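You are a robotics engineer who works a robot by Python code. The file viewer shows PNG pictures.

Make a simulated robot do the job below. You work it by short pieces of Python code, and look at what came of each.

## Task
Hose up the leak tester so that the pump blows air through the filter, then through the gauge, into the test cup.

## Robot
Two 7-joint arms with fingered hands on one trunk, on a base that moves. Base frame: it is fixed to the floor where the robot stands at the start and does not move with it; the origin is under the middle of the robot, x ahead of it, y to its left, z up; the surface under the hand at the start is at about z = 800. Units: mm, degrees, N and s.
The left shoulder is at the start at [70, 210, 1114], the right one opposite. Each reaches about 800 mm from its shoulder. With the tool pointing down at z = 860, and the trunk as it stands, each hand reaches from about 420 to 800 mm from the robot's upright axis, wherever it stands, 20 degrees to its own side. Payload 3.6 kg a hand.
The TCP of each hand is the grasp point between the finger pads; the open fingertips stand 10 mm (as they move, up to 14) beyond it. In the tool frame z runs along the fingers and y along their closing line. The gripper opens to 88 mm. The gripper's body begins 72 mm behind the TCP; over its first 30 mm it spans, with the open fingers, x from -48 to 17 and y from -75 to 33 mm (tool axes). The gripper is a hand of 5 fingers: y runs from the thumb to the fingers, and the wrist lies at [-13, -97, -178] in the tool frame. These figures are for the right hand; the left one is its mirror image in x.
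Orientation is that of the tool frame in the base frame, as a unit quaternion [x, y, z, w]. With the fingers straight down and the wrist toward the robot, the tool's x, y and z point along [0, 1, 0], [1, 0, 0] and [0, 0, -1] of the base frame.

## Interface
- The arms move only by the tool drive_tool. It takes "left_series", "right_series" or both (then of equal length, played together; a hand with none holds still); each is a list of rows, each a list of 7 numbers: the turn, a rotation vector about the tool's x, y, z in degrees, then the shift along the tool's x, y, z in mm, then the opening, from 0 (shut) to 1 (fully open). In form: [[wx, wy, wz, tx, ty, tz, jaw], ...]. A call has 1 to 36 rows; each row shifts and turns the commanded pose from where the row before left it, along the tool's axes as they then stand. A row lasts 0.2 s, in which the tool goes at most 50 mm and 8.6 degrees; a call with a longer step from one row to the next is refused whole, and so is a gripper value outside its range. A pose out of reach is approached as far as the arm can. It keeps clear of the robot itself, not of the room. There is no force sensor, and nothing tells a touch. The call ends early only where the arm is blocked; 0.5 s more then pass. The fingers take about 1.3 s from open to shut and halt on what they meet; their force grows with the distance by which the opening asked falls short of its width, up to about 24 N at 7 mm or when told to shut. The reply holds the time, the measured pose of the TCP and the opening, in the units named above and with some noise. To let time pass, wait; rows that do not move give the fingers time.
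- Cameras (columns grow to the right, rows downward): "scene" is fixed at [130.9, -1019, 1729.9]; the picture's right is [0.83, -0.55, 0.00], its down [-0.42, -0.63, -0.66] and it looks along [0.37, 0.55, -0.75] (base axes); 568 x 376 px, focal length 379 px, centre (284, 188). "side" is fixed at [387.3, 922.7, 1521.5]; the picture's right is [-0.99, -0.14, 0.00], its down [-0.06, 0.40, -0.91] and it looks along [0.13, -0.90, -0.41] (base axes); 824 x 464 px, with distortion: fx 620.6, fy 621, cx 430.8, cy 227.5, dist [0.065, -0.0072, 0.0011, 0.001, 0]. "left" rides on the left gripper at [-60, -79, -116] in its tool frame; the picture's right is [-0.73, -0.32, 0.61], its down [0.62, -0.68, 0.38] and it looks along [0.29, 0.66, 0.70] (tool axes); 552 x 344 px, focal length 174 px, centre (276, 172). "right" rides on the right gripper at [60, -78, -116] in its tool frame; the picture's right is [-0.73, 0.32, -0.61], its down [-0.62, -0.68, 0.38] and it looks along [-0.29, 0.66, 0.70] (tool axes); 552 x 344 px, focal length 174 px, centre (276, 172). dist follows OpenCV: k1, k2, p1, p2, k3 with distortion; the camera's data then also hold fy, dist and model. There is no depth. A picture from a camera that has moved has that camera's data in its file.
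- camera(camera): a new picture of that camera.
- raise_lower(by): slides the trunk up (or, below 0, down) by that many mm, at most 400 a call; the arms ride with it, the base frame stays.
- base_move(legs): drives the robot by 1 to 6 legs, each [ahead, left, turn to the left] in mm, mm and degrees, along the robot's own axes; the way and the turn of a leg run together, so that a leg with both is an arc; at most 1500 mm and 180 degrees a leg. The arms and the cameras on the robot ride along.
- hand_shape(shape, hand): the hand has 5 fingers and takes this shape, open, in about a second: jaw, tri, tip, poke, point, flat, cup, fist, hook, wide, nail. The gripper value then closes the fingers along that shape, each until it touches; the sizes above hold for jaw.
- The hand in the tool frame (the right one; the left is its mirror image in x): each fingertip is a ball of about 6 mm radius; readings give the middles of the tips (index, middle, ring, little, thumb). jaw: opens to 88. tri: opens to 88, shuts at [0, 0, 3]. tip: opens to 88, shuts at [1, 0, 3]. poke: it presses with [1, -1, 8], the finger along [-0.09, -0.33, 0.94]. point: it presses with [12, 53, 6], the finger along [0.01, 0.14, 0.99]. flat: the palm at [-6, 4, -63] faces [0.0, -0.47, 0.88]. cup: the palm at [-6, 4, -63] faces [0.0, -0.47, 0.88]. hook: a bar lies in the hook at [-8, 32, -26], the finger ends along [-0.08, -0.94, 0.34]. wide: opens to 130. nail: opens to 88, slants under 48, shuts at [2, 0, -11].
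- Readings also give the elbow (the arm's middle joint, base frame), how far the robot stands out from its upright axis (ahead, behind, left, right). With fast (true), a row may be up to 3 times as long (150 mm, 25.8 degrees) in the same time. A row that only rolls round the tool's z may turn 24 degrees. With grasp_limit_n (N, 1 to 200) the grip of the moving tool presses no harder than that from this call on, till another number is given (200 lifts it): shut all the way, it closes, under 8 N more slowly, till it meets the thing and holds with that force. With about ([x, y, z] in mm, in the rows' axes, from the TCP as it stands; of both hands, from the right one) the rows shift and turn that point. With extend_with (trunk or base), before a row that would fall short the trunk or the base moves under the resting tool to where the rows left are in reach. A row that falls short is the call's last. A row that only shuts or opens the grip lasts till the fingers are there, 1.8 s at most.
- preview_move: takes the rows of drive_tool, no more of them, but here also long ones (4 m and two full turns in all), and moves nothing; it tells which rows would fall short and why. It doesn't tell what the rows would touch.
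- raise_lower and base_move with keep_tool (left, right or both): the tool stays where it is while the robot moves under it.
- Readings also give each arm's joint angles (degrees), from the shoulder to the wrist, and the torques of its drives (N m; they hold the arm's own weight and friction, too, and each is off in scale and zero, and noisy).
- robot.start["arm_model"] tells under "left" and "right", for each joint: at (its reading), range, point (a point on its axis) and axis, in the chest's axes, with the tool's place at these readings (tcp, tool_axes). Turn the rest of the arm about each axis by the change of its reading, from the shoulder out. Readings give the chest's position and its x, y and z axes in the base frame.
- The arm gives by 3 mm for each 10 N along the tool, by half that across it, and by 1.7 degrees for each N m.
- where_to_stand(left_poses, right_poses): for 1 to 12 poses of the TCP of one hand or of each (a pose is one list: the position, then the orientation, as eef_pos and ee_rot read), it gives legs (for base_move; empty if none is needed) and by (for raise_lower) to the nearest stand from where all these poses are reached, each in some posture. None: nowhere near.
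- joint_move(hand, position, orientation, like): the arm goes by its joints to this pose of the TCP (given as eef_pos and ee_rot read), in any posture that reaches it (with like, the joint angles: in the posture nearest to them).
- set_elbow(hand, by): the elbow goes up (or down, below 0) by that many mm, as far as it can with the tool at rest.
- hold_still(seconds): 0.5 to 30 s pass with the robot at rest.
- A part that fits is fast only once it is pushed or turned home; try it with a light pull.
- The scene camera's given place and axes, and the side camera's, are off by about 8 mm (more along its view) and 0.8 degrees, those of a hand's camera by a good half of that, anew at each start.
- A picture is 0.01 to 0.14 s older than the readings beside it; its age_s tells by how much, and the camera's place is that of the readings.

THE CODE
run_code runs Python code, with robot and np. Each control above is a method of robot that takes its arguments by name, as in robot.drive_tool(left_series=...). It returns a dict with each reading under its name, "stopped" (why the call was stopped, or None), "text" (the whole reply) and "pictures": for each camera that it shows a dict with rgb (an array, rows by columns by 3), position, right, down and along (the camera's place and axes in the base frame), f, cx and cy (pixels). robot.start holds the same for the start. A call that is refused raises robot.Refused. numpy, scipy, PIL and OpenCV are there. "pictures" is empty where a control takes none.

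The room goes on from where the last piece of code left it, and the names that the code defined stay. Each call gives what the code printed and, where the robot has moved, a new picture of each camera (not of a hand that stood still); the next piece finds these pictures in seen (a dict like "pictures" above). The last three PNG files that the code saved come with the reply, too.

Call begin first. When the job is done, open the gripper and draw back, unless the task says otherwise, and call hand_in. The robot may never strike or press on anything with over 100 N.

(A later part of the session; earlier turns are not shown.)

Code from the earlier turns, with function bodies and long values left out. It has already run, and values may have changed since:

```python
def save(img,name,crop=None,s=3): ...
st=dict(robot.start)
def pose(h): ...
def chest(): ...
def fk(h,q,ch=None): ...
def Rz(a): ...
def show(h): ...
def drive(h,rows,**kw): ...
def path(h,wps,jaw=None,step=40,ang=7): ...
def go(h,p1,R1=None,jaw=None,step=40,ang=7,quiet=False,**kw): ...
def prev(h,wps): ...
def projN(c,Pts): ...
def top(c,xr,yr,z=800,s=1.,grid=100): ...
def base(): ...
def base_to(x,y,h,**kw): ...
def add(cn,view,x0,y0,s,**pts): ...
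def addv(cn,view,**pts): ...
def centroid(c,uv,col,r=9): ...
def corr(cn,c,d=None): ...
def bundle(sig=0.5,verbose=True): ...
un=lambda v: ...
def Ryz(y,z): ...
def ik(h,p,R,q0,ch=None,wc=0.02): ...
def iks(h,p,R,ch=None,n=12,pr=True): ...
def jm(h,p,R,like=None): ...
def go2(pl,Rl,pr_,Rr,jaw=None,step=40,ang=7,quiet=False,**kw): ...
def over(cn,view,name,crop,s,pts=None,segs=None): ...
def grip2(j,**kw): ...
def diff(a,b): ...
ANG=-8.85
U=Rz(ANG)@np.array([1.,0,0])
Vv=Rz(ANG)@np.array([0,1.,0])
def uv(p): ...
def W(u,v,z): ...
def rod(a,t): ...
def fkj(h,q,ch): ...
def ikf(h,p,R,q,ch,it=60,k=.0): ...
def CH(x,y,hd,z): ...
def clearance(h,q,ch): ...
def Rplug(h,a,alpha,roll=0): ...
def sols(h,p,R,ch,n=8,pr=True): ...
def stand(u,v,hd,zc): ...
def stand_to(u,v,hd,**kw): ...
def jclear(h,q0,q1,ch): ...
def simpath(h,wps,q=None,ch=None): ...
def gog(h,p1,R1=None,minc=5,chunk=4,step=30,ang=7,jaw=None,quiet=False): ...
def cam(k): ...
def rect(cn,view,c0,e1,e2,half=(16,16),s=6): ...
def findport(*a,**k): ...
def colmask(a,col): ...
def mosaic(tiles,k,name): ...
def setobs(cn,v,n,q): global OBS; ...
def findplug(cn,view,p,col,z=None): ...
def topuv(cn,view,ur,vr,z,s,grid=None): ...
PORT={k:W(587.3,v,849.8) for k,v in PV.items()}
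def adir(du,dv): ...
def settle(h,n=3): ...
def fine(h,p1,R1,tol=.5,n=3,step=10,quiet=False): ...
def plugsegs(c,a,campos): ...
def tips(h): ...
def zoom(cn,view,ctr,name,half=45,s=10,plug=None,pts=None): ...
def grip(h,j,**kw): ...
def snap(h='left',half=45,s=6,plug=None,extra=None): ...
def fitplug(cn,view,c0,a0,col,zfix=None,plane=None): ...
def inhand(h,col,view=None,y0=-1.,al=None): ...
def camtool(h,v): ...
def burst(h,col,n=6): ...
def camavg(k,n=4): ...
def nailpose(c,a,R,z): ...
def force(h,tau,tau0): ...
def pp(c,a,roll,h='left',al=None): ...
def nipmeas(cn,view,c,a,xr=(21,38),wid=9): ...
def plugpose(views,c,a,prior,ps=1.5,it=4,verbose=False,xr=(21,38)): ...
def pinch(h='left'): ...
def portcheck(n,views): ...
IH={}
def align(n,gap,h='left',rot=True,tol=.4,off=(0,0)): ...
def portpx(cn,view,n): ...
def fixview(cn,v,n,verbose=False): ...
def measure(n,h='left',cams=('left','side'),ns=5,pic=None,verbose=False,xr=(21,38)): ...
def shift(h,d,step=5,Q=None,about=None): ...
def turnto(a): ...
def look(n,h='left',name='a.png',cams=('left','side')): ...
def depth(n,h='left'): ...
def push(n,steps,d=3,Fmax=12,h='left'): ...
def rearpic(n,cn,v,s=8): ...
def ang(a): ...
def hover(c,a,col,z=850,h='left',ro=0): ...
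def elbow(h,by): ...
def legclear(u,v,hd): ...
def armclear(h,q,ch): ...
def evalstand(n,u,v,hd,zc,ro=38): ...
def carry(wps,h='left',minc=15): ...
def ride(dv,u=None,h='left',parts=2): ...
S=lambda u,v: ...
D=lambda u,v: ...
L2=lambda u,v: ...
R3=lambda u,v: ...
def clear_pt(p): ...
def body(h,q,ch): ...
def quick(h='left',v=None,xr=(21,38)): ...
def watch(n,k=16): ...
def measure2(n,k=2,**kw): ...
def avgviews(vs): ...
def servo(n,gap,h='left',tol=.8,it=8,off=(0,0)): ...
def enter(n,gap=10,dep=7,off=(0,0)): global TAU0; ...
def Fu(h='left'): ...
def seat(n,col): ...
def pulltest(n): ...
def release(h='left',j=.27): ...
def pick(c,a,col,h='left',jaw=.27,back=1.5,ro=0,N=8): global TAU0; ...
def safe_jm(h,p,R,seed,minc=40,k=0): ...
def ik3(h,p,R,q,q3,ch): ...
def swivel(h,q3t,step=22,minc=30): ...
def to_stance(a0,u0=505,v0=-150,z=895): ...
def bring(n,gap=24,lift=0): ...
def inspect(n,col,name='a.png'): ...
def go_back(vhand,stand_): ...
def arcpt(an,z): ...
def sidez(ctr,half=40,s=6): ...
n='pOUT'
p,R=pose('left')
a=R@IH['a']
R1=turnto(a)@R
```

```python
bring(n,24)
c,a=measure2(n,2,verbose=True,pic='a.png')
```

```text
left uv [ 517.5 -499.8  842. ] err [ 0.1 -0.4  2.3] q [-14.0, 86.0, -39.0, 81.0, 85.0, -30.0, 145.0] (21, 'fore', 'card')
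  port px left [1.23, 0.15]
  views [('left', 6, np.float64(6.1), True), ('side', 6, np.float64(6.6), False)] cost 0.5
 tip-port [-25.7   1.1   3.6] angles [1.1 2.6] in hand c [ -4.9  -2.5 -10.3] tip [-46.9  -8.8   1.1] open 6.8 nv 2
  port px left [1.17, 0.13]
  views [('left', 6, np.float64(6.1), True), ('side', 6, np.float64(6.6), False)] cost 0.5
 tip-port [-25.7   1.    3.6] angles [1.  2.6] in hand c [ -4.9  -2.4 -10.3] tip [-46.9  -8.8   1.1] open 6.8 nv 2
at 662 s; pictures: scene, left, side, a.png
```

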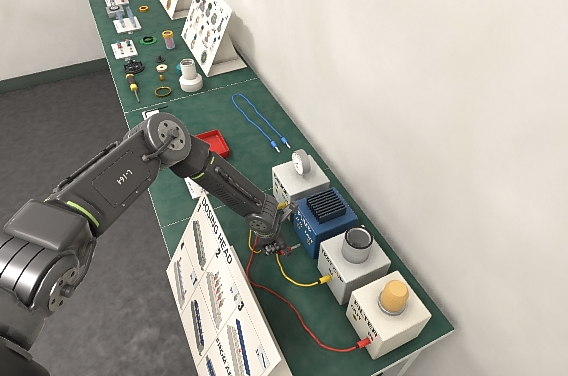

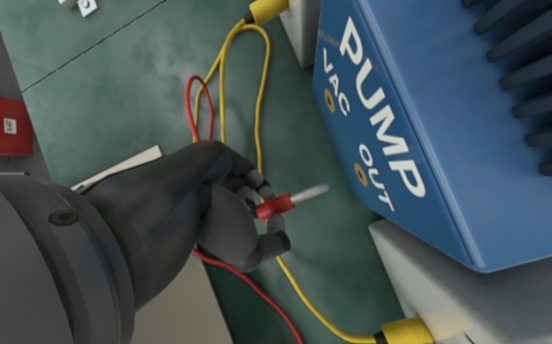

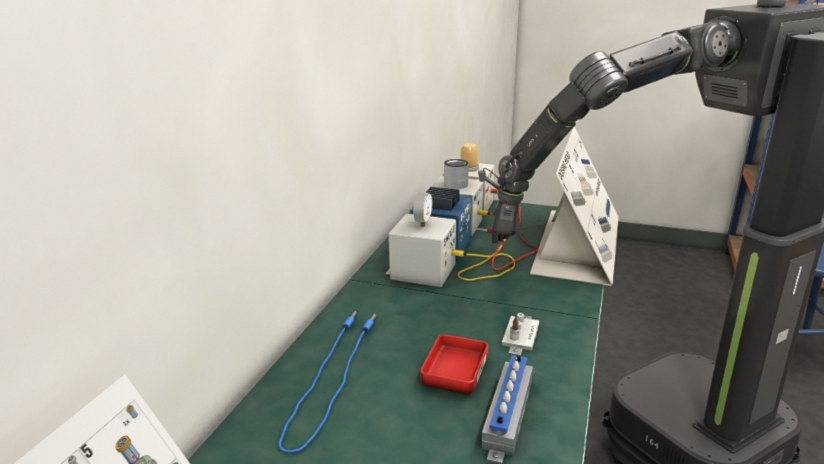

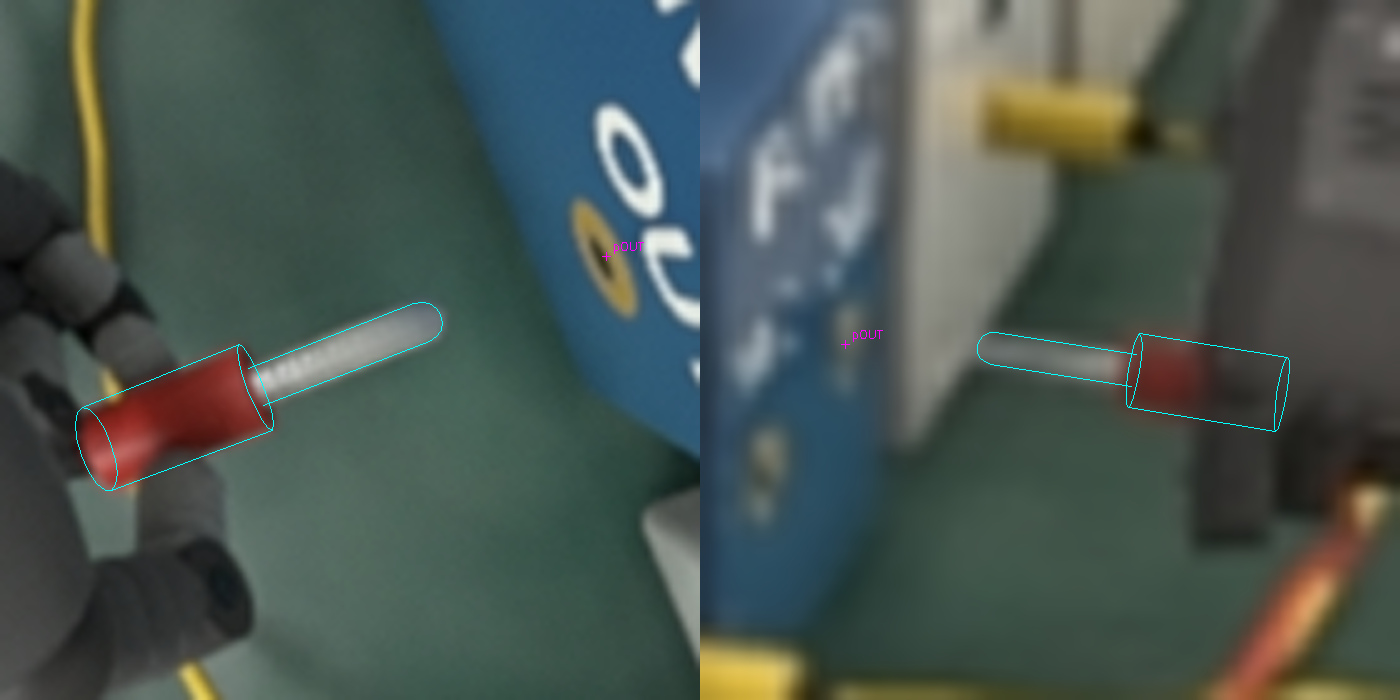

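```python
align(n,20)
c,a=measure2(n,1,verbose=True)
print(enter(n))
```

```text
left at [ 519.8 -499.6  840. ] err [-1.1 -0.4  0.3] 0.23 it 2 q [-12.0, 84.0, -37.0, 77.0, 88.0, -36.0, 137.0] (28, 'fore', 'card')
  port px left [0.39, 1.15]
  views [('left', 6, np.float64(6.1), True), ('side', 6, np.float64(6.4), False)] cost 0.6
 tip-port [-21.3  -0.   -0.1] angles [-0.2  0.1] in hand c [ -4.7  -2.5 -10.4] tip [-46.7  -9.    0.8] open 6.8 nv 2
  servo [-11.4  -0.   -0.1] est [-11.4  -0.   -0.1] [-0.3  0.2]
  servo [-0.5 -1.5 -0.1] est [-0.3 -1.1 -0. ] [-0.7  0.6]
  servo [-0.7 -0.7  0.5] est [-0.4 -0.5  0.2] [-0.7  0.7]
 rigid tip-port [8.5 0.7 0.8] open 6.8 [[-3.7, 8.3, -9.7], [-0.6, -13.8, -10.9]] F [ 0.5  0.4 -0.9] q [-5.0, 78.0, -35.0, 69.0, 88.0, -42.0, 130.0]
True
at 669 s; pictures: scene, left, side, a.png
```

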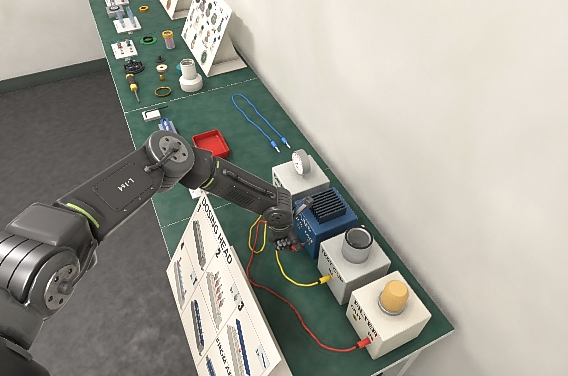

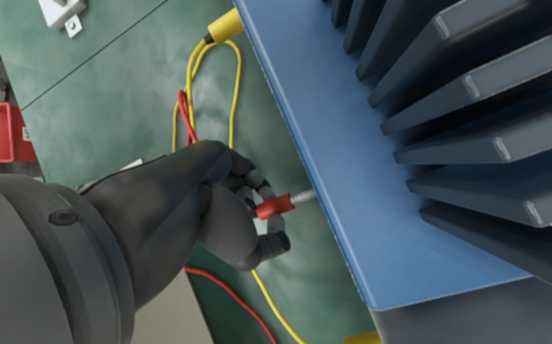

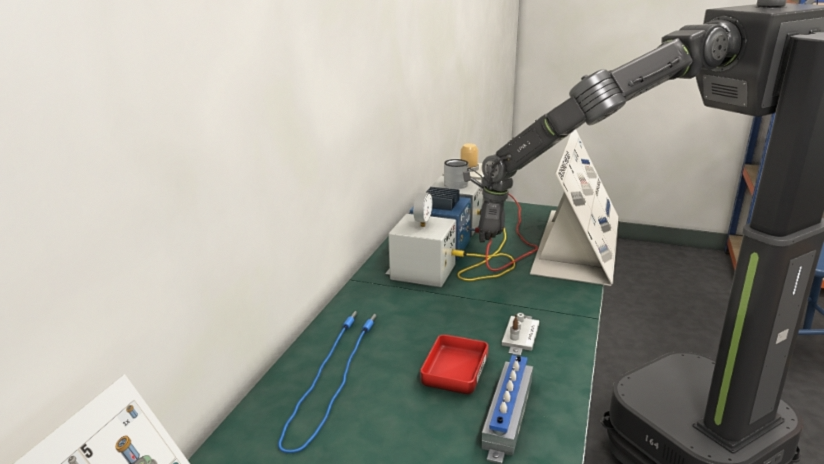

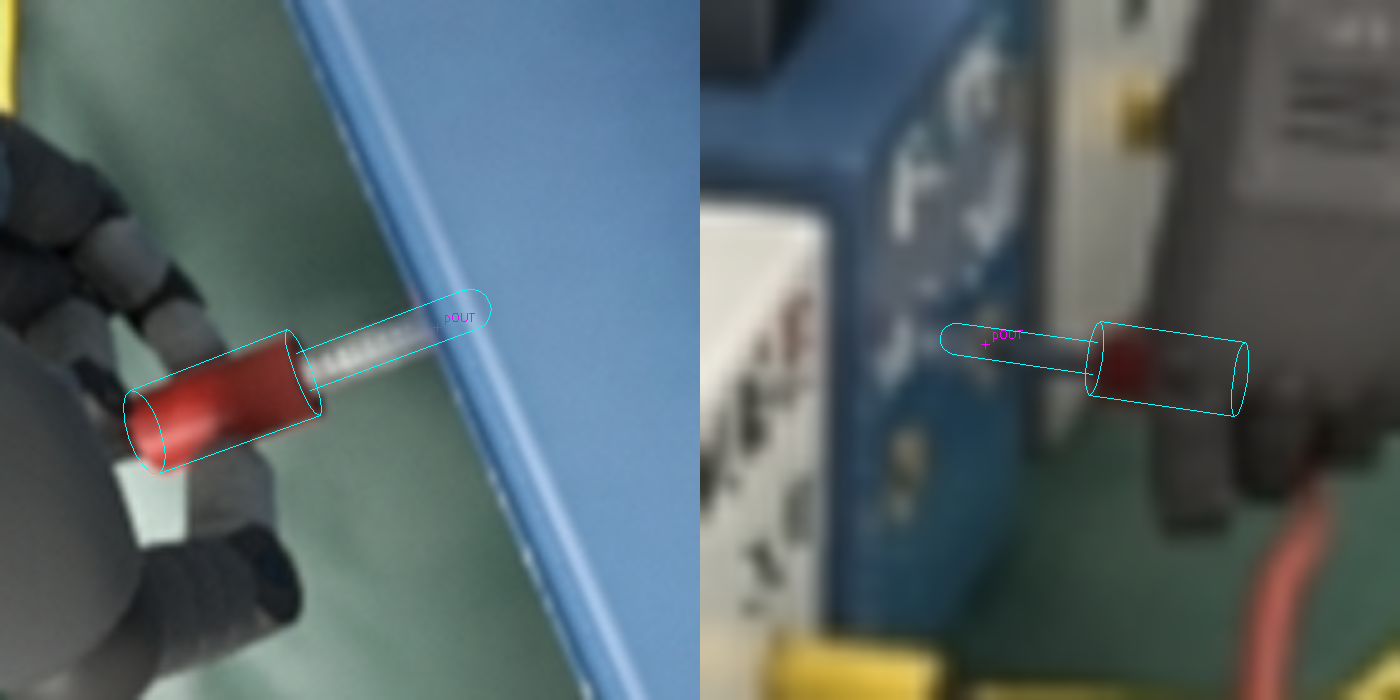

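```python
print([(n_,uv(c_).round(),min(clear_pt(c_).values())-r_) for n_,c_,r_ in body('left',st['left_joint angles'],chest()) if n_ in('cam','palm','flange')])
seat(n,'r')
```

```text
[('flange', array([ 513., -474.,  979.]), np.float64(55.132117252404896)), ('cam', array([ 592., -477., 1002.]), np.float64(36.45636774749398)), ('palm', array([ 518., -468.,  917.]), np.float64(37.1984219948464))]
   [11.5 -0.2 -0.9] F [1.  0.4 0.9] open 6.8 [[-3.7, 8.3, -9.7], [-1.0, -12.8, -10.5]]
   [14.5  1.2 -0.8] F [2.6 0.7 1.1] open 6.8 [[-3.7, 8.3, -9.7], [-0.1, -12.7, -12.4]]
   [18.4  1.3 -0.4] F [ 1.8 -0.1  1.7] open 5.6 [[-4.2, 7.4, -10.7], [-0.2, -12.0, -12.5]]
   [19.4 -0.1 -1.4] F [3.6 1.  3. ] open 5.5 [[-4.2, 7.4, -10.7], [-0.2, -12.0, -12.5]]
   [21.3 -1.1 -1.2] F [4.7 1.3 3.4] open 4.7 [[-3.5, 7.2, -9.9], [1.4, -12.0, -11.9]]
   [22.6 -0.  -1.6] F [7.1 3.  4.5] open 4.5 [[-3.5, 7.2, -9.9], [1.4, -12.0, -11.9]]
   [24.5 -1.1 -0.8] F [8.7 2.5 5.8] open 4.4 [[-3.5, 7.2, -9.9], [2.1, -10.8, -12.2]]
   [30.   0.  -0.8] F [6.6 2.9 4.8] open 4.3 [[-3.5, 7.2, -9.9], [2.1, -10.8, -12.2]]
   [31.8 -0.2 -2.2] F [6.1 2.  4.7] open 4.3 [[-3.5, 7.2, -9.9], [2.1, -10.8, -12.2]]
   [32.  -0.4 -0.9] F [6.6 2.2 4.1] open 4.3 [[-3.5, 7.2, -9.9], [2.1, -10.8, -12.2]]
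   [35.  -1.5 -0.5] F [7.4 2.2 3.7] open 4.3 [[-3.5, 7.2, -9.9], [2.1, -10.8, -12.2]]
   [35.6 -1.5 -0.4] F [8.9 2.4 5.6] open 4.3 [[-3.5, 7.2, -9.9], [2.1, -10.8, -12.2]]
   [37.6 -1.8 -2.2] F [9.8 4.2 4.4] open 4.4 [[-3.5, 7.2, -9.9], [3.4, -10.6, -12.6]]
clear (9, 'palm', 'box')
at 685 s; pictures: scene, right, left, side, b.png
```

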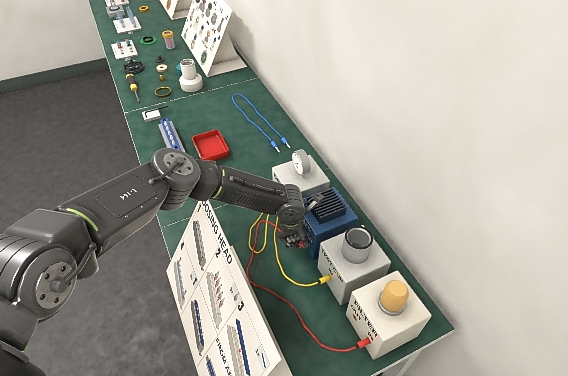

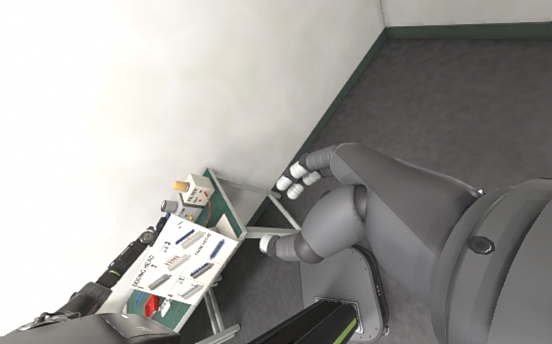

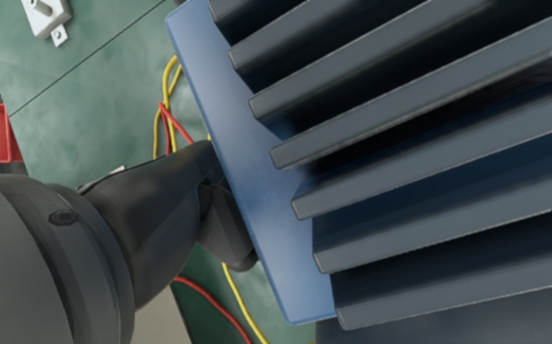

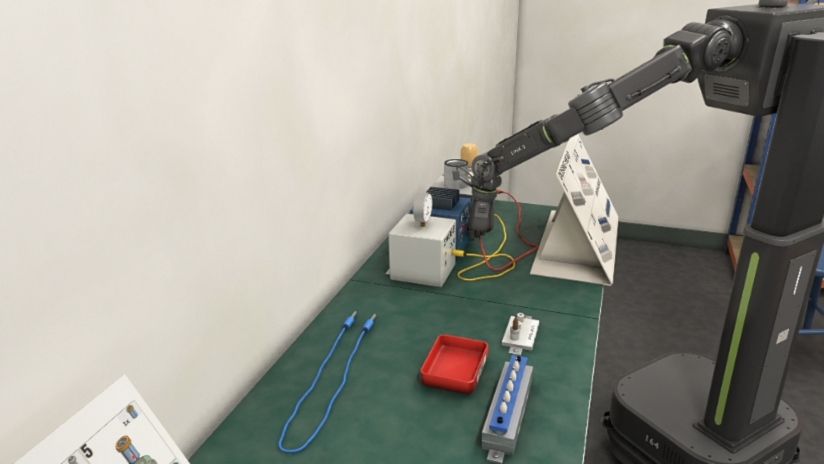

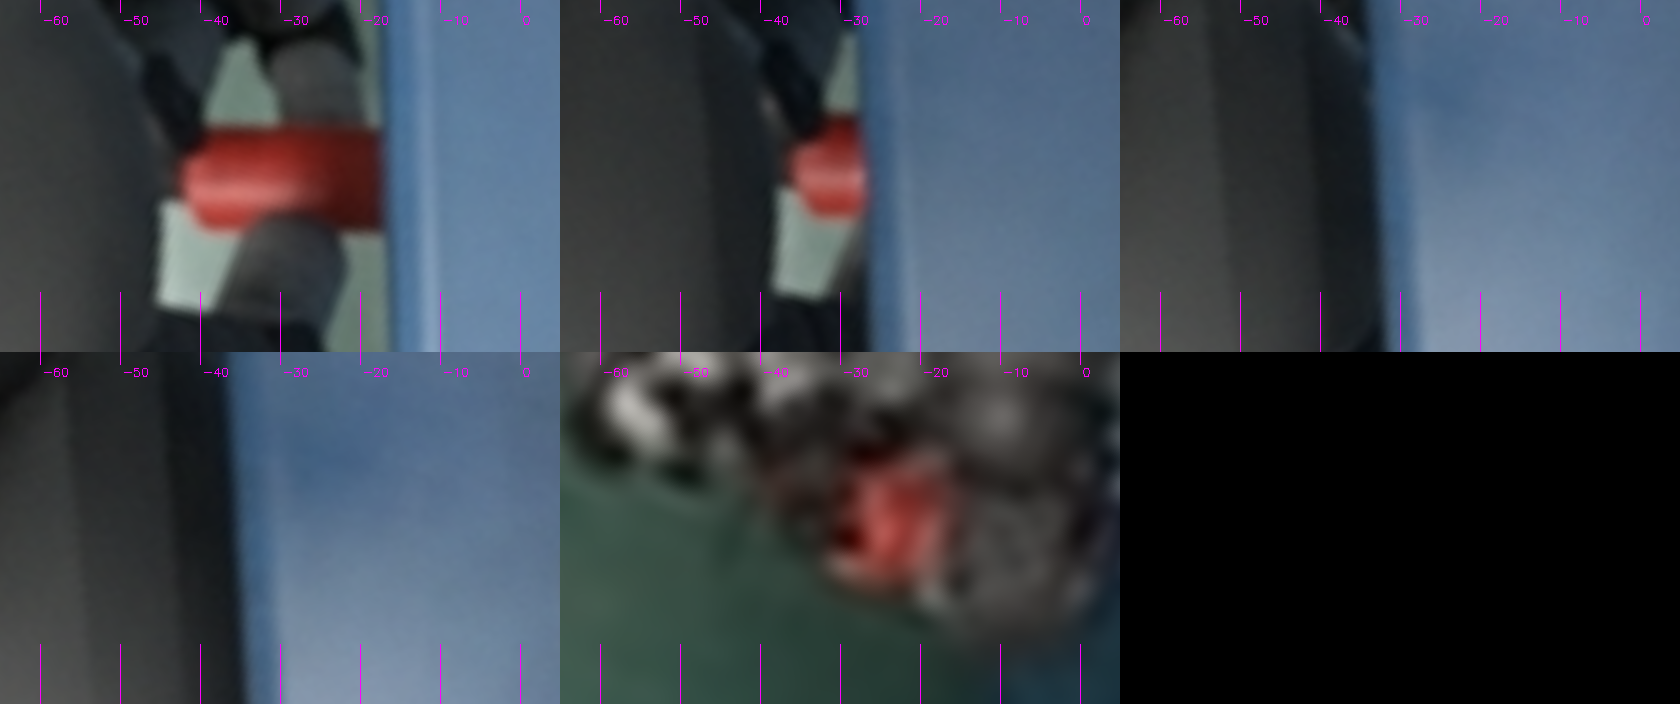

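```python
for i in range(2):
    push(n,1,d=1.3,Fmax=99)
    if Fu()>12: break
pulltest(n)
release()
inspect(n,'r')
```

```text
[37.  -1.9 -1.9] F [10.7  5.3  5.3] open 4.2 [[-3.5, 7.2, -9.9], [3.5, -9.7, -12.5]]
   [38.8 -2.2 -2.8] F [9.7 5.1 8.1] open 2.9 [[-3.2, 5.7, -10.7], [4.5, -9.8, -12.5]]
   [38.5 -2.  -1.9] F [6.6 4.8 5.9] open 2.9 [[-3.2, 5.7, -10.7], [3.2, -9.9, -13.2]]
   [37.3 -2.7 -2.8] F [3.1 4.9 6.5] open 2.7 [[-3.2, 5.7, -10.7], [1.6, -11.1, -13.4]]
   [36.9 -2.9 -2.1] F [0.5 4.  5.7] open 2.0 [[-3.2, 5.7, -10.7], [2.1, -10.3, -12.3]]
   [37.5 -2.8 -2. ] F [-1.8  3.4  3.5] open 2.0 [[-3.2, 5.7, -10.7], [0.7, -10.9, -10.9]]
   [35.4 -2.7 -1.8] F [-4.   2.3  2.7] open 2.0 [[-3.2, 5.7, -10.7], [0.7, -10.9, -10.9]]
[ 522.2 -479.5  885.7] [-18.  96. -40.  83. 105. -29. 131.] (61, 'fore', 'card')
at 698 s; pictures: scene, right, left, side, a.png
```

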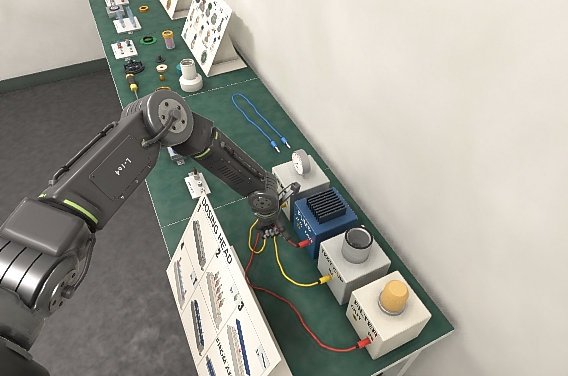

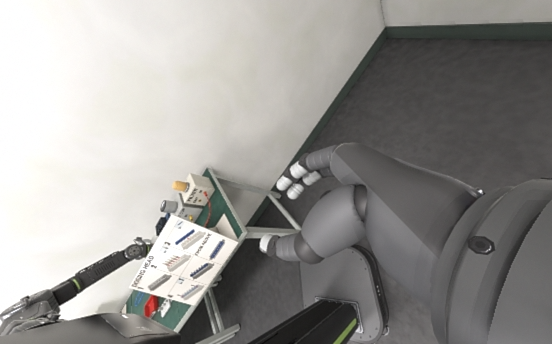

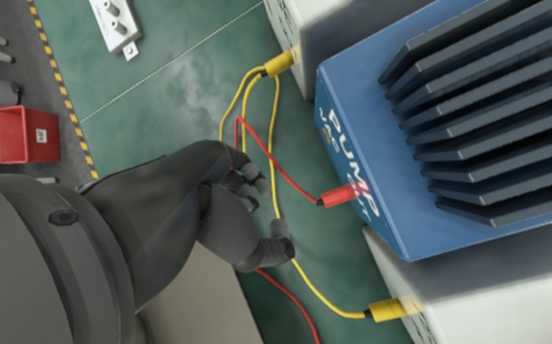

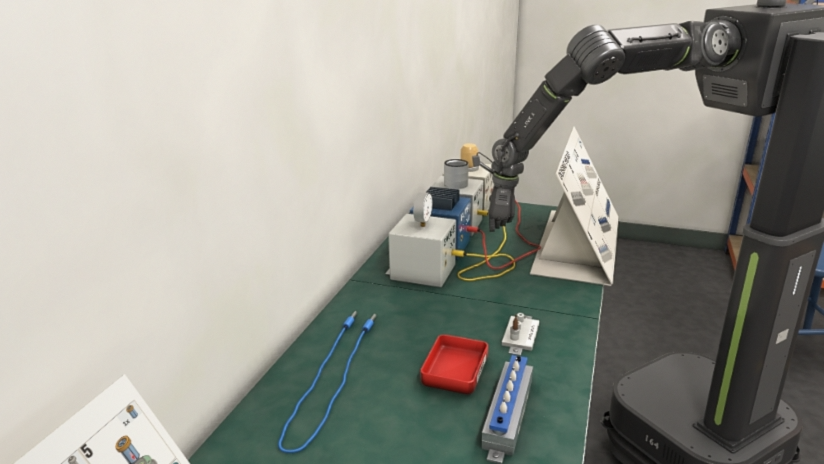

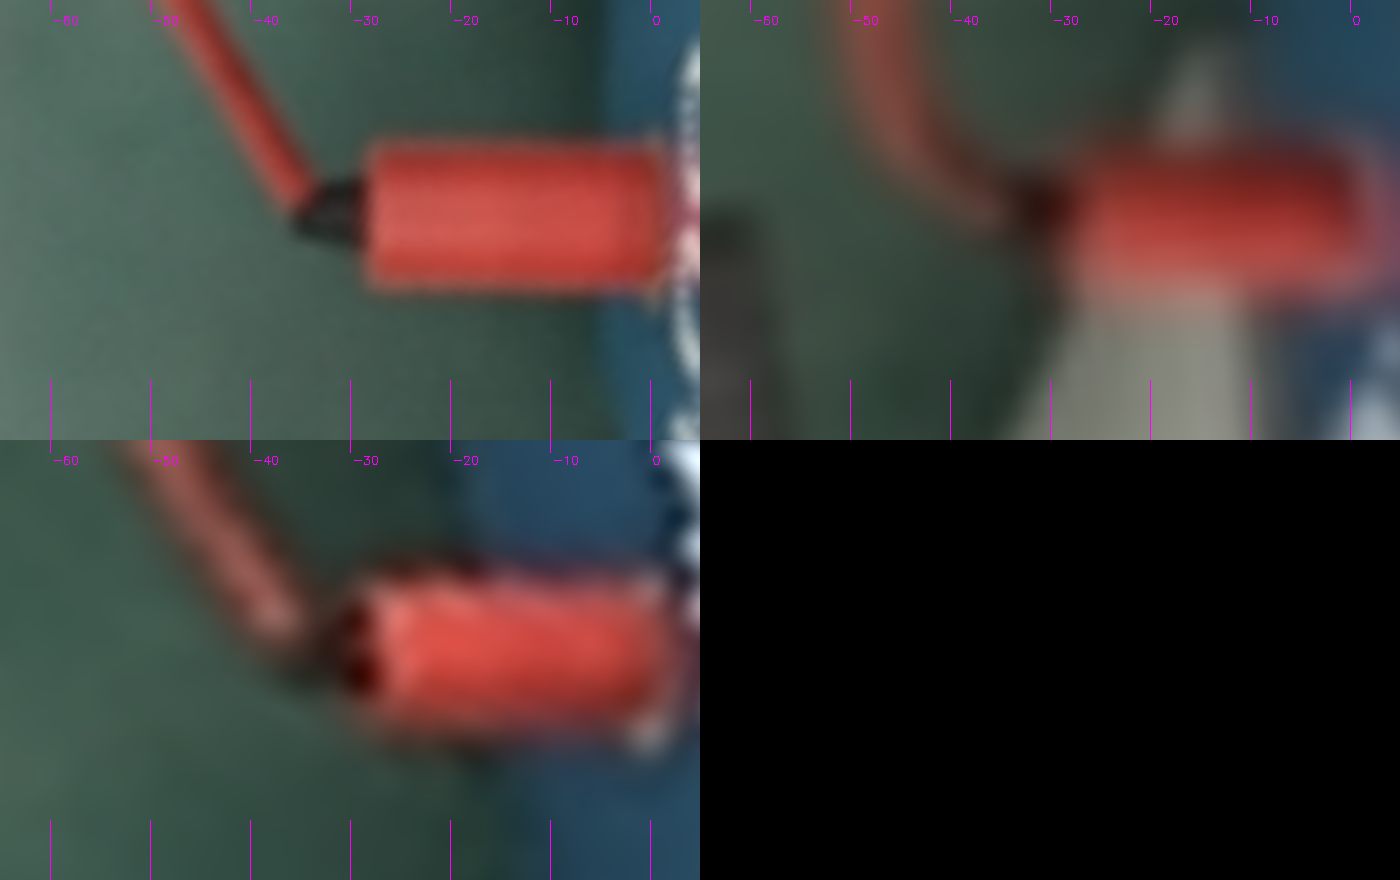

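```python
s=camavg('side')
im=topuv('side',s,(560,810),(-140,120),807,3,20);save(im,'a.png',s=1)
for u0 in (684,728):
    try:
        r=fitplug('side',s,W(u0,-44,807.2),-Vv,'b',807.2);print(uv(r[0]),ang(r[1]),r[2])
    except Exception as e: print(e)
print(uv([*base()[:2],0]),base()[2]-ANG,st['chest position'])
```

```text
[687.2 -45.1 807.2] -87.20230153149433 31.5
[730.1 -42.9 807.2] -85.46240891433122 30.75
[ -98.9 -758.5    0. ] -40.05 [-215.5, -735.4, 1309.5]
at 698 s; pictures: a.png
```

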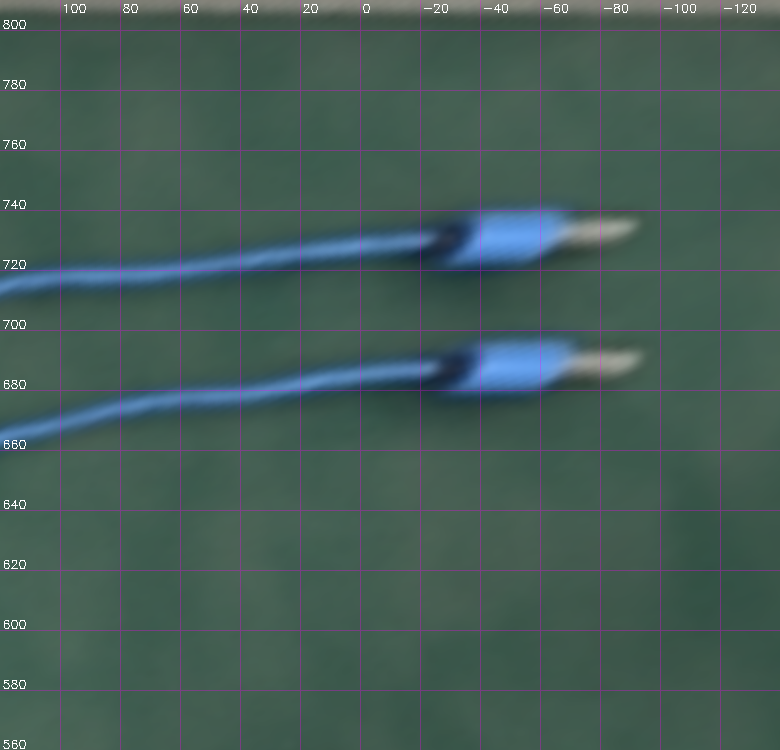

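```python
print({k:v for k,v in st.items() if 'out' in k or 'stands' in k or 'right_el' in k}, uv(pose('right')[0]))
aB=Rz(-87)@U
for S_ in [(-30,-200,-20),(0,-200,-20),(30,-200,-20),(0,-280,-20),(30,-280,-20),(30,-130,-20)]:
    ch=stand(*S_,1309);print(S_,'right',clearance('right',st['right_joint angles'],ch),'leg',legclear(*S_))
    for u0 in (687,731,745):
        p,R=pp(W(u0,-47,807),aB,0)
        out=[]
        for q3 in(-40,-60):
            q,e,m=ik3('left',p,R,np.array([30,45,q3,70,20,-50,80.]),q3,ch)
            out.append((q.round().astype(int).tolist(),round(e,1),round(m),clearance('left',q,ch)))
        print('   ',u0,out)
```

```text
{'right_elbow': [-621.6, -989.9, 1238.5], 'stands out': [330.0, 267.0, 673.0, 627.0], "right joints allow a turn about the tool's z of": [0.0, -60.0], "left joints allow a turn about the tool's z of": [10.0, -50.0], 'left hand out of reach, approached as far as the arm can': 'row 1'} [ -147.1 -1241.3  1230.4]
(-30, -200, -20) right (305, 'knuckle', 'card') leg 322
    687 [([40, 29, -40, 32, 50, -26, 20], np.float64(0.0), 30, (20, 'knuckle', 'table')), ([44, 32, -60, 32, 61, -21, 28], np.float64(0.0), 30, (20, 'knuckle', 'table'))]
    731 [([52, 20, -40, 6, 63, -18, 0], np.float64(27.0), 4, (37, 'knuckle', 'table')), ([52, 23, -60, 11, 81, -17, 3], np.float64(24.9), 9, (35, 'knuckle', 'table'))]
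    745 [([53, 20, -40, 5, 63, -17, 0], np.float64(36.8), 3, (43, 'knuckle', 'table')), ([53, 22, -60, 9, 80, -15, 3], np.float64(36.8), 7, (45, 'knuckle', 'table'))]
(0, -200, -20) right (279, 'knuckle', 'card') leg 310
    687 [([31, 35, -40, 50, 38, -30, 37], np.float64(0.0), 48, (20, 'knuckle', 'table')), ([38, 40, -60, 50, 43, -25, 50], np.float64(0.0), 48, (20, 'knuckle', 'table'))]
    731 [([48, 23, -40, 14, 64, -22, 1], np.float64(1.9), 12, (21, 'knuckle', 'table')), ([50, 24, -60, 13, 83, -19, 2], np.float64(1.8), 11, (21, 'knuckle', 'table'))]
    745 [([48, 23, -40, 14, 59, -21, 6], np.float64(13.6), 12, (29, 'knuckle', 'table')), ([51, 23, -60, 12, 82, -18, 2], np.float64(12.8), 10, (28, 'knuckle', 'table'))]
(30, -200, -20) right (253, 'knuckle', 'card') leg 301
    687 [([25, 39, -40, 62, 31, -32, 48], np.float64(0.0), 49, (20, 'knuckle', 'table')), ([33, 45, -60, 62, 32, -27, 63], np.float64(0.0), 54, (20, 'knuckle', 'table'))]
    731 [([35, 32, -40, 43, 43, -28, 31], np.float64(0.0), 41, (20, 'knuckle', 'table')), ([41, 37, -60, 43, 49, -23, 42], np.float64(0.0), 41, (20, 'knuckle', 'table'))]
    745 [([39, 29, -40, 33, 49, -26, 22], np.float64(0.0), 31, (20, 'knuckle', 'table')), ([44, 33, -60, 33, 59, -22, 30], np.float64(0.0), 31, (20, 'knuckle', 'table'))]
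(0, -280, -20) right (279, 'knuckle', 'card') leg 236
    687 [([30, 41, -40, 45, 59, -25, 18], np.float64(0.0), 43, (20, 'knuckle', 'table')), ([37, 45, -60, 45, 68, -19, 26], np.float64(0.0), 43, (20, 'knuckle', 'table'))]
    731 [([44, 31, -40, 17, 79, -23, -12], np.float64(8.8), 15, (26, 'knuckle', 'table')), ([47, 32, -60, 15, 102, -20, -17], np.float64(9.8), 13, (27, 'knuckle', 'table'))]
    745 [([48, 28, -40, 10, 84, -21, -20], np.float64(19.5), 8, (32, 'knuckle', 'table')), ([49, 30, -60, 11, 104, -20, -20], np.float64(19.5), 9, (32, 'knuckle', 'table'))]
(30, -280, -20) right (253, 'knuckle', 'card') leg 225
    687 [([23, 47, -40, 58, 49, -25, 33], np.float64(0.0), 56, (20, 'knuckle', 'table')), ([31, 51, -60, 58, 51, -19, 46], np.float64(0.0), 56, (20, 'knuckle', 'table'))]
    731 [([35, 38, -40, 36, 66, -25, 8], np.float64(0.0), 34, (20, 'knuckle', 'table')), ([40, 41, -60, 36, 78, -19, 13], np.float64(0.0), 34, (20, 'knuckle', 'table'))]
    745 [([41, 33, -40, 23, 77, -24, -7], np.float64(0.0), 21, (20, 'knuckle', 'table')), ([44, 35, -60, 23, 94, -20, -7], np.float64(0.0), 21, (20, 'knuckle', 'table'))]
(30, -130, -20) right (253, 'knuckle', 'card') leg 260
    687 [([28, 31, -40, 61, 21, -37, 54], np.float64(0.0), 44, (20, 'knuckle', 'table')), ([36, 37, -60, 61, 24, -34, 69], np.float64(0.0), 47, (20, 'knuckle', 'table'))]
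    731 [([37, 25, -40, 41, 30, -31, 41], np.float64(0.0), 39, (20, 'knuckle', 'table')), ([43, 29, -60, 41, 37, -27, 53], np.float64(0.0), 39, (20, 'knuckle', 'table'))]
    745 [([42, 22, -40, 32, 35, -28, 34], np.float64(0.0), 30, (20, 'knuckle', 'table')), ([46, 25, -60, 32, 45, -24, 43], np.float64(0.0), 30, (20, 'knuckle', 'table'))]
at 698 s; pictures: none, as the robot has not moved
```

```python
print(go_back(-120,(-60,-260,-22)))
ok=gog('left',*pp(W(620,-70,900),aB,5),minc=20)
if ok:
    stand_to(15,-200,-20,keep_tool='left');print(np.round(st['left_joint angles']),uv(np.array(st['left_elbow'])),st['chest position'])
```

```text
left uv [ 525.1 -485.7  922.5] err [-0.7  0.9  1. ] q [-12.0, 103.0, -49.0, 87.0, 119.0, -23.0, 113.0] (78, 'wrist', 'card')
ride clear (77, 'fore', 'card') leg 23
base [-165.9 -371.6  -48.6] None
[ 520.6 -113.4  921.3] 24.2
left uv [ 498.3 -125.8  911.4] err [-0.6 -2.7  0.1] q [6.0, 93.0, -55.0, 74.0, 125.0, -41.0, 30.0] (117, 'knuckle', 'table')
base [ -96.8 -249.8  -30.8] None
stand [ -57.2 -261.7    0. ] -22.0
[ 30.  59. -45.  89.  69. -72.  68.] [ 284.2  102.8 1165.8] [-94.4, -248.6, 1310.5]
True
left uv [618.4 -71.  889. ] err [-0.7 -0.1  0. ] q [30.0, 57.0, -45.0, 75.0, 51.0, -42.0, 46.0] (115, 'knuckle', 'table')
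base [ -13.6 -196.1  -28.9] None
stand [  16.7 -195.9    0. ] -20.0
[ 25.  56. -46.  94.  34. -51.  66.] [ 326.7  171.3 1146.1] [-12.9, -200.9, 1309.9]
at 718 s; pictures: scene, right, left, side
```

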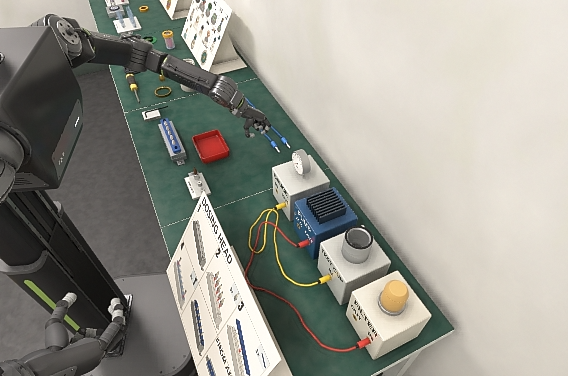

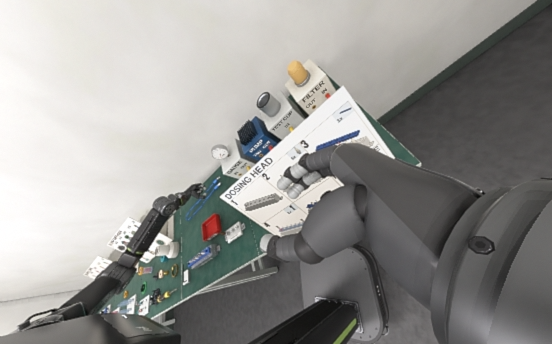

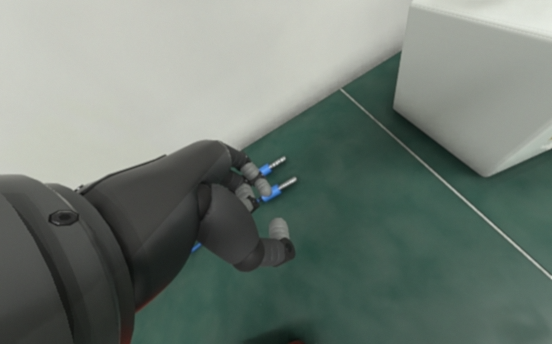

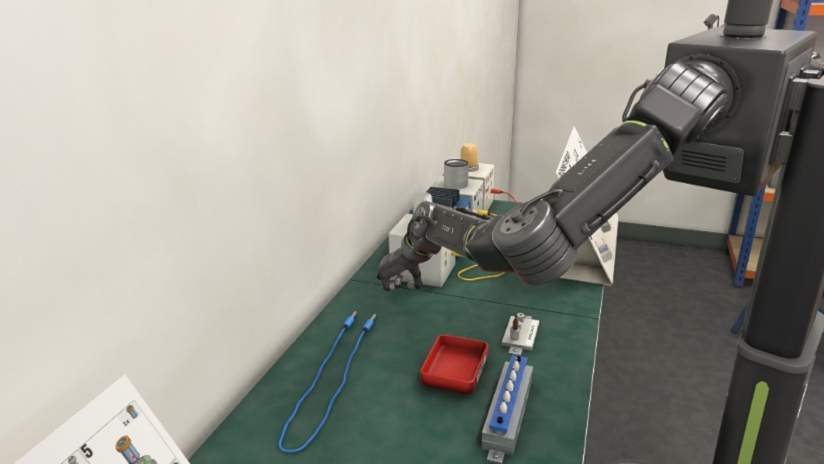

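```python
b1=W(687,-47,807.2)
r=hover(b1,aB,'b',855)
print(st['left_fingertips'])
```

```text
left uv [686.  -46.8 844. ] err [-1.1  1.   0.1] q [30.0, 47.0, -47.0, 70.0, 35.0, -37.0, 55.0] (70, 'knuckle', 'table')
plug [687.9 -42.  807.2] -87.2 len 17.75
[[-2.1, 17.9, -11.3], [7.3, -3.5, -39.2], [21.2, -6.3, -45.6], [29.8, -7.8, -52.2], [-1.8, -19.5, -12.0]]
at 719 s; pictures: scene, left, side, a.png
```

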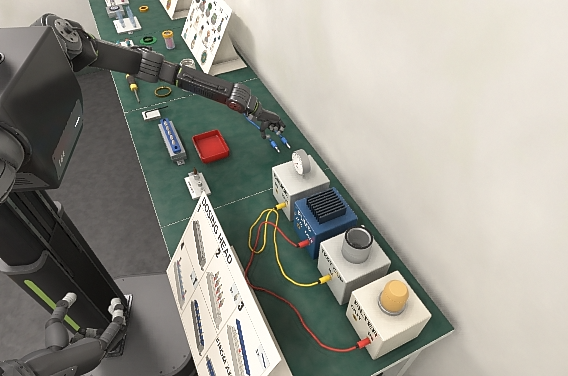

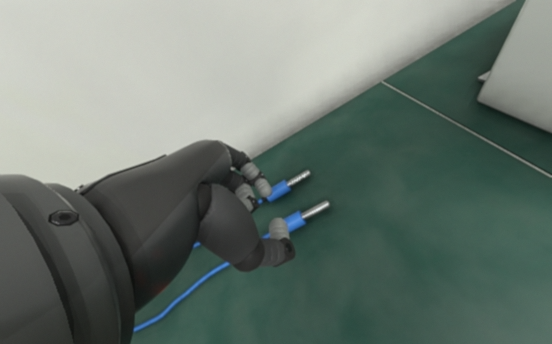

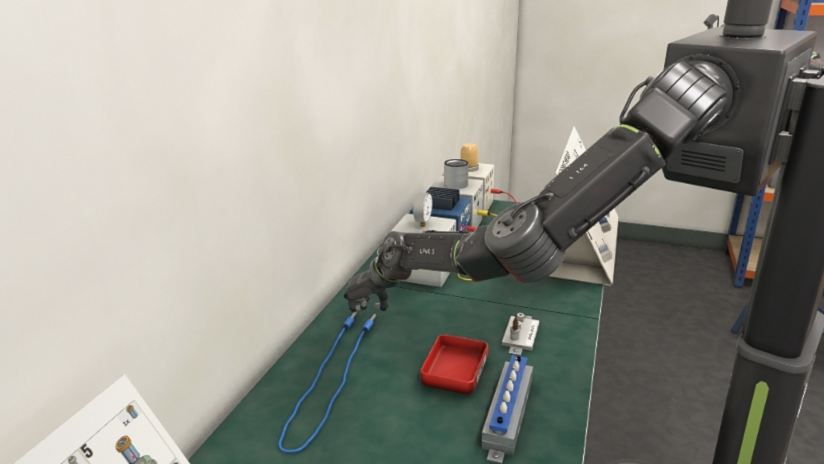

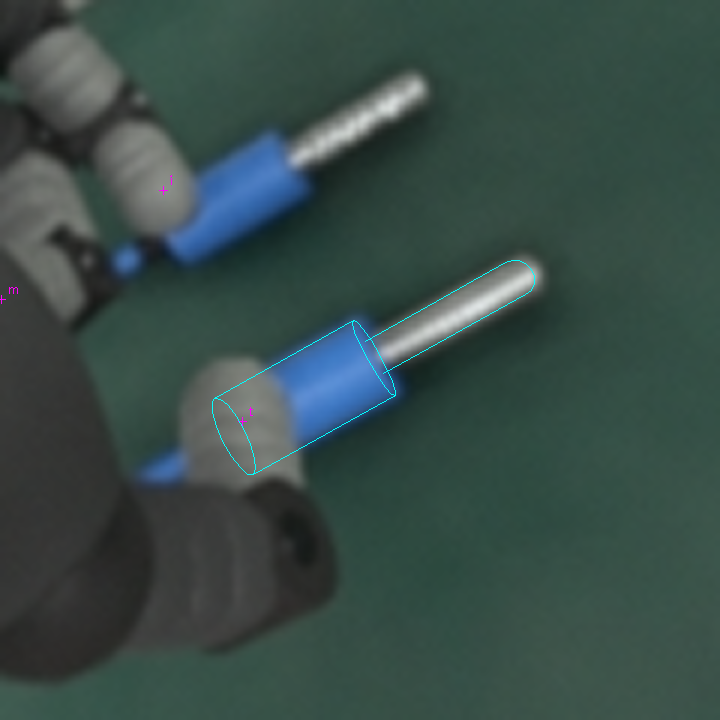

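```python
print(pick(*r,'b',N=12,back=1.0))
```

```text
left at [687.5 -41.7 803.2] err [-0.4  0.2  3.3] 0.34 it 2 q [30.0, 42.0, -49.0, 59.0, 37.0, -29.0, 49.0] (28, 'knuckle', 'table')
  down [688.  -39.9 809.9] [ 0.3 -0.2 -0.6]
  down [688.4 -40.8 809.2] [-0.8  0.4  0.9]
  down [688.2 -41.2 807.9] [ 0.1 -0.1 -0.2]
  down [688.7 -40.1 806.9] [ 0.2 -0.2 -0.4]
  down [688.3 -40.2 807.6] [-0.8  0.  -0.6]
  down [688.1 -40.4 807.6] [ 1.9 -0.6 -6.1]
8.5 [[-2.5, 8.9, -10.0], [-3.0, -13.0, -11.5]]
True
at 739 s; pictures: scene, left, side, a.png
```

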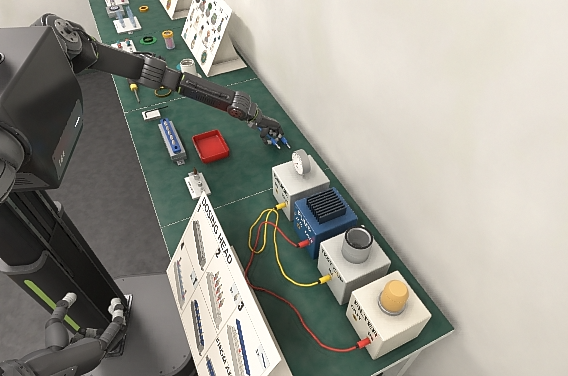

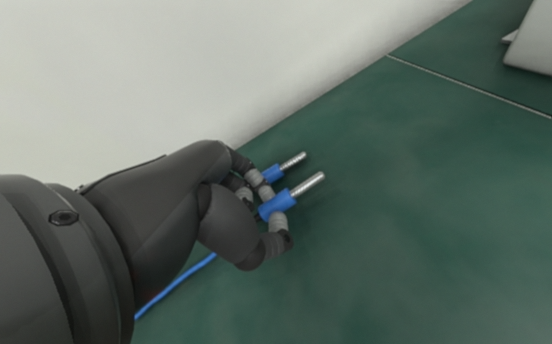

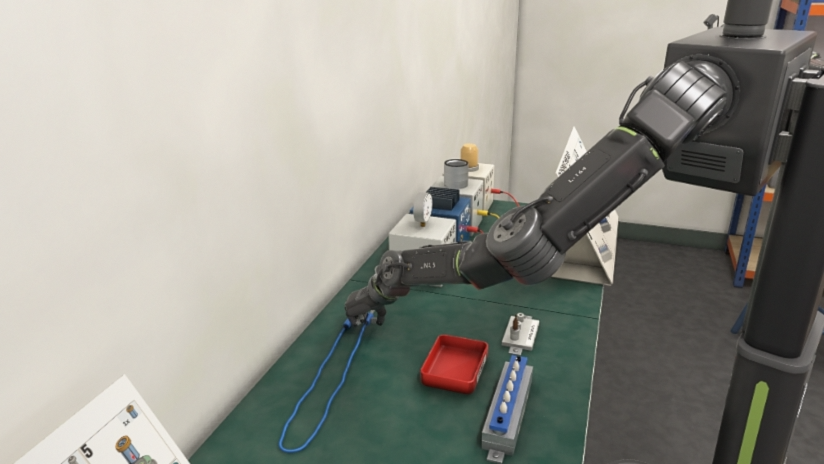

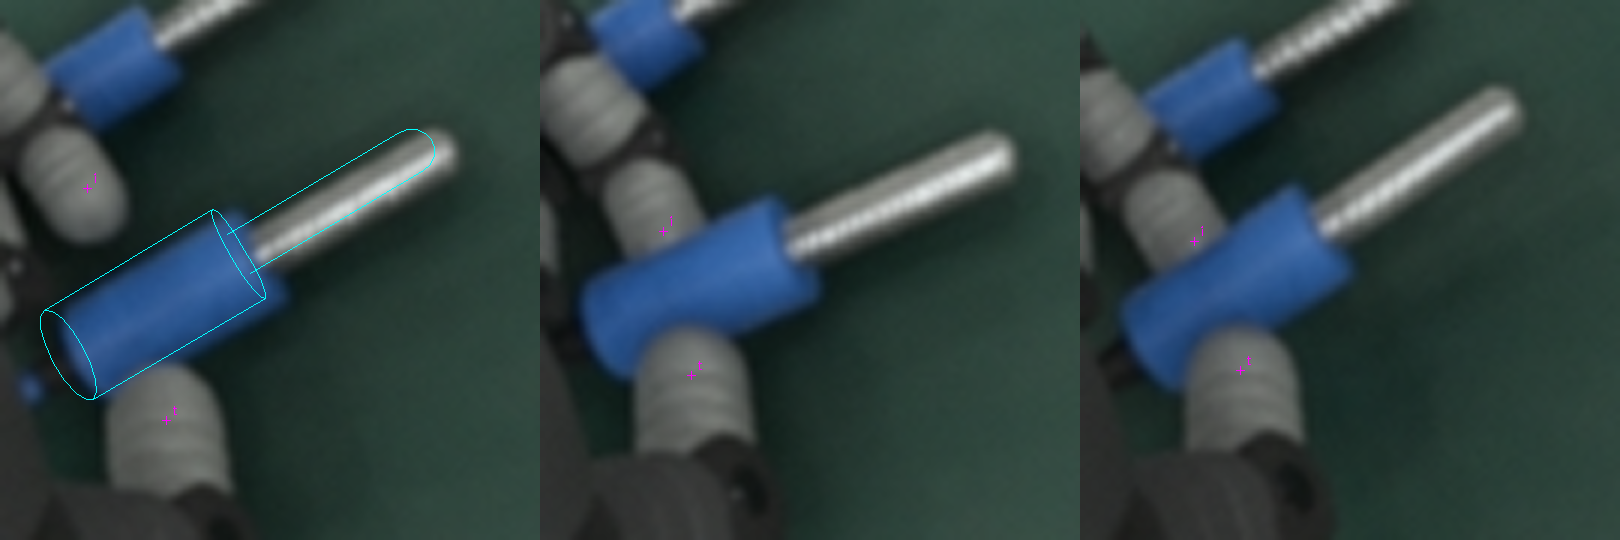

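```python
ok=carry([(W(660,-70,850),aB,0),(W(600,-120,865),aB,8)])
if ok:
    stand_to(-55,-280,-22,keep_tool='left');print(np.round(st['left_joint angles']),uv(np.array(st['left_elbow'])),st['chest position'])
    ok=carry([(W(530,-150,868),aB,15)])
save(snap(),'a.png',s=1)
```

```text
left uv [660.1 -70.4 840.5] err [0.  0.4 1.6] q [26.0, 47.0, -46.0, 77.0, 28.0, -40.0, 62.0] (65, 'knuckle', 'table')
left uv [ 596.1 -120.7  854.5] err [-2.4  0.2  0.5] q [24.0, 46.0, -46.0, 91.0, 28.0, -55.0, 68.0] (77, 'knuckle', 'table')
open 8.6 [[-2.5, 8.9, -10.0], [-3.3, -14.1, -10.6]]
base [-100.  -269.2  -30.8] None
stand [ -57.4 -281.4    0. ] -22.0
[ 28.  52. -45.  74.  48. -43.  48.] [ 281.1   54.5 1140.6] [-96.9, -274.5, 1309.8]
left uv [ 527.4 -150.5  855.9] err [ 0.3  0.4 -1.4] q [22.0, 56.0, -44.0, 89.0, 45.0, -52.0, 59.0] (76, 'knuckle', 'table')
open 8.6 [[-2.5, 8.9, -10.0], [-1.5, -12.8, -12.6]]
at 749 s; pictures: scene, right, left, side, a.png
```

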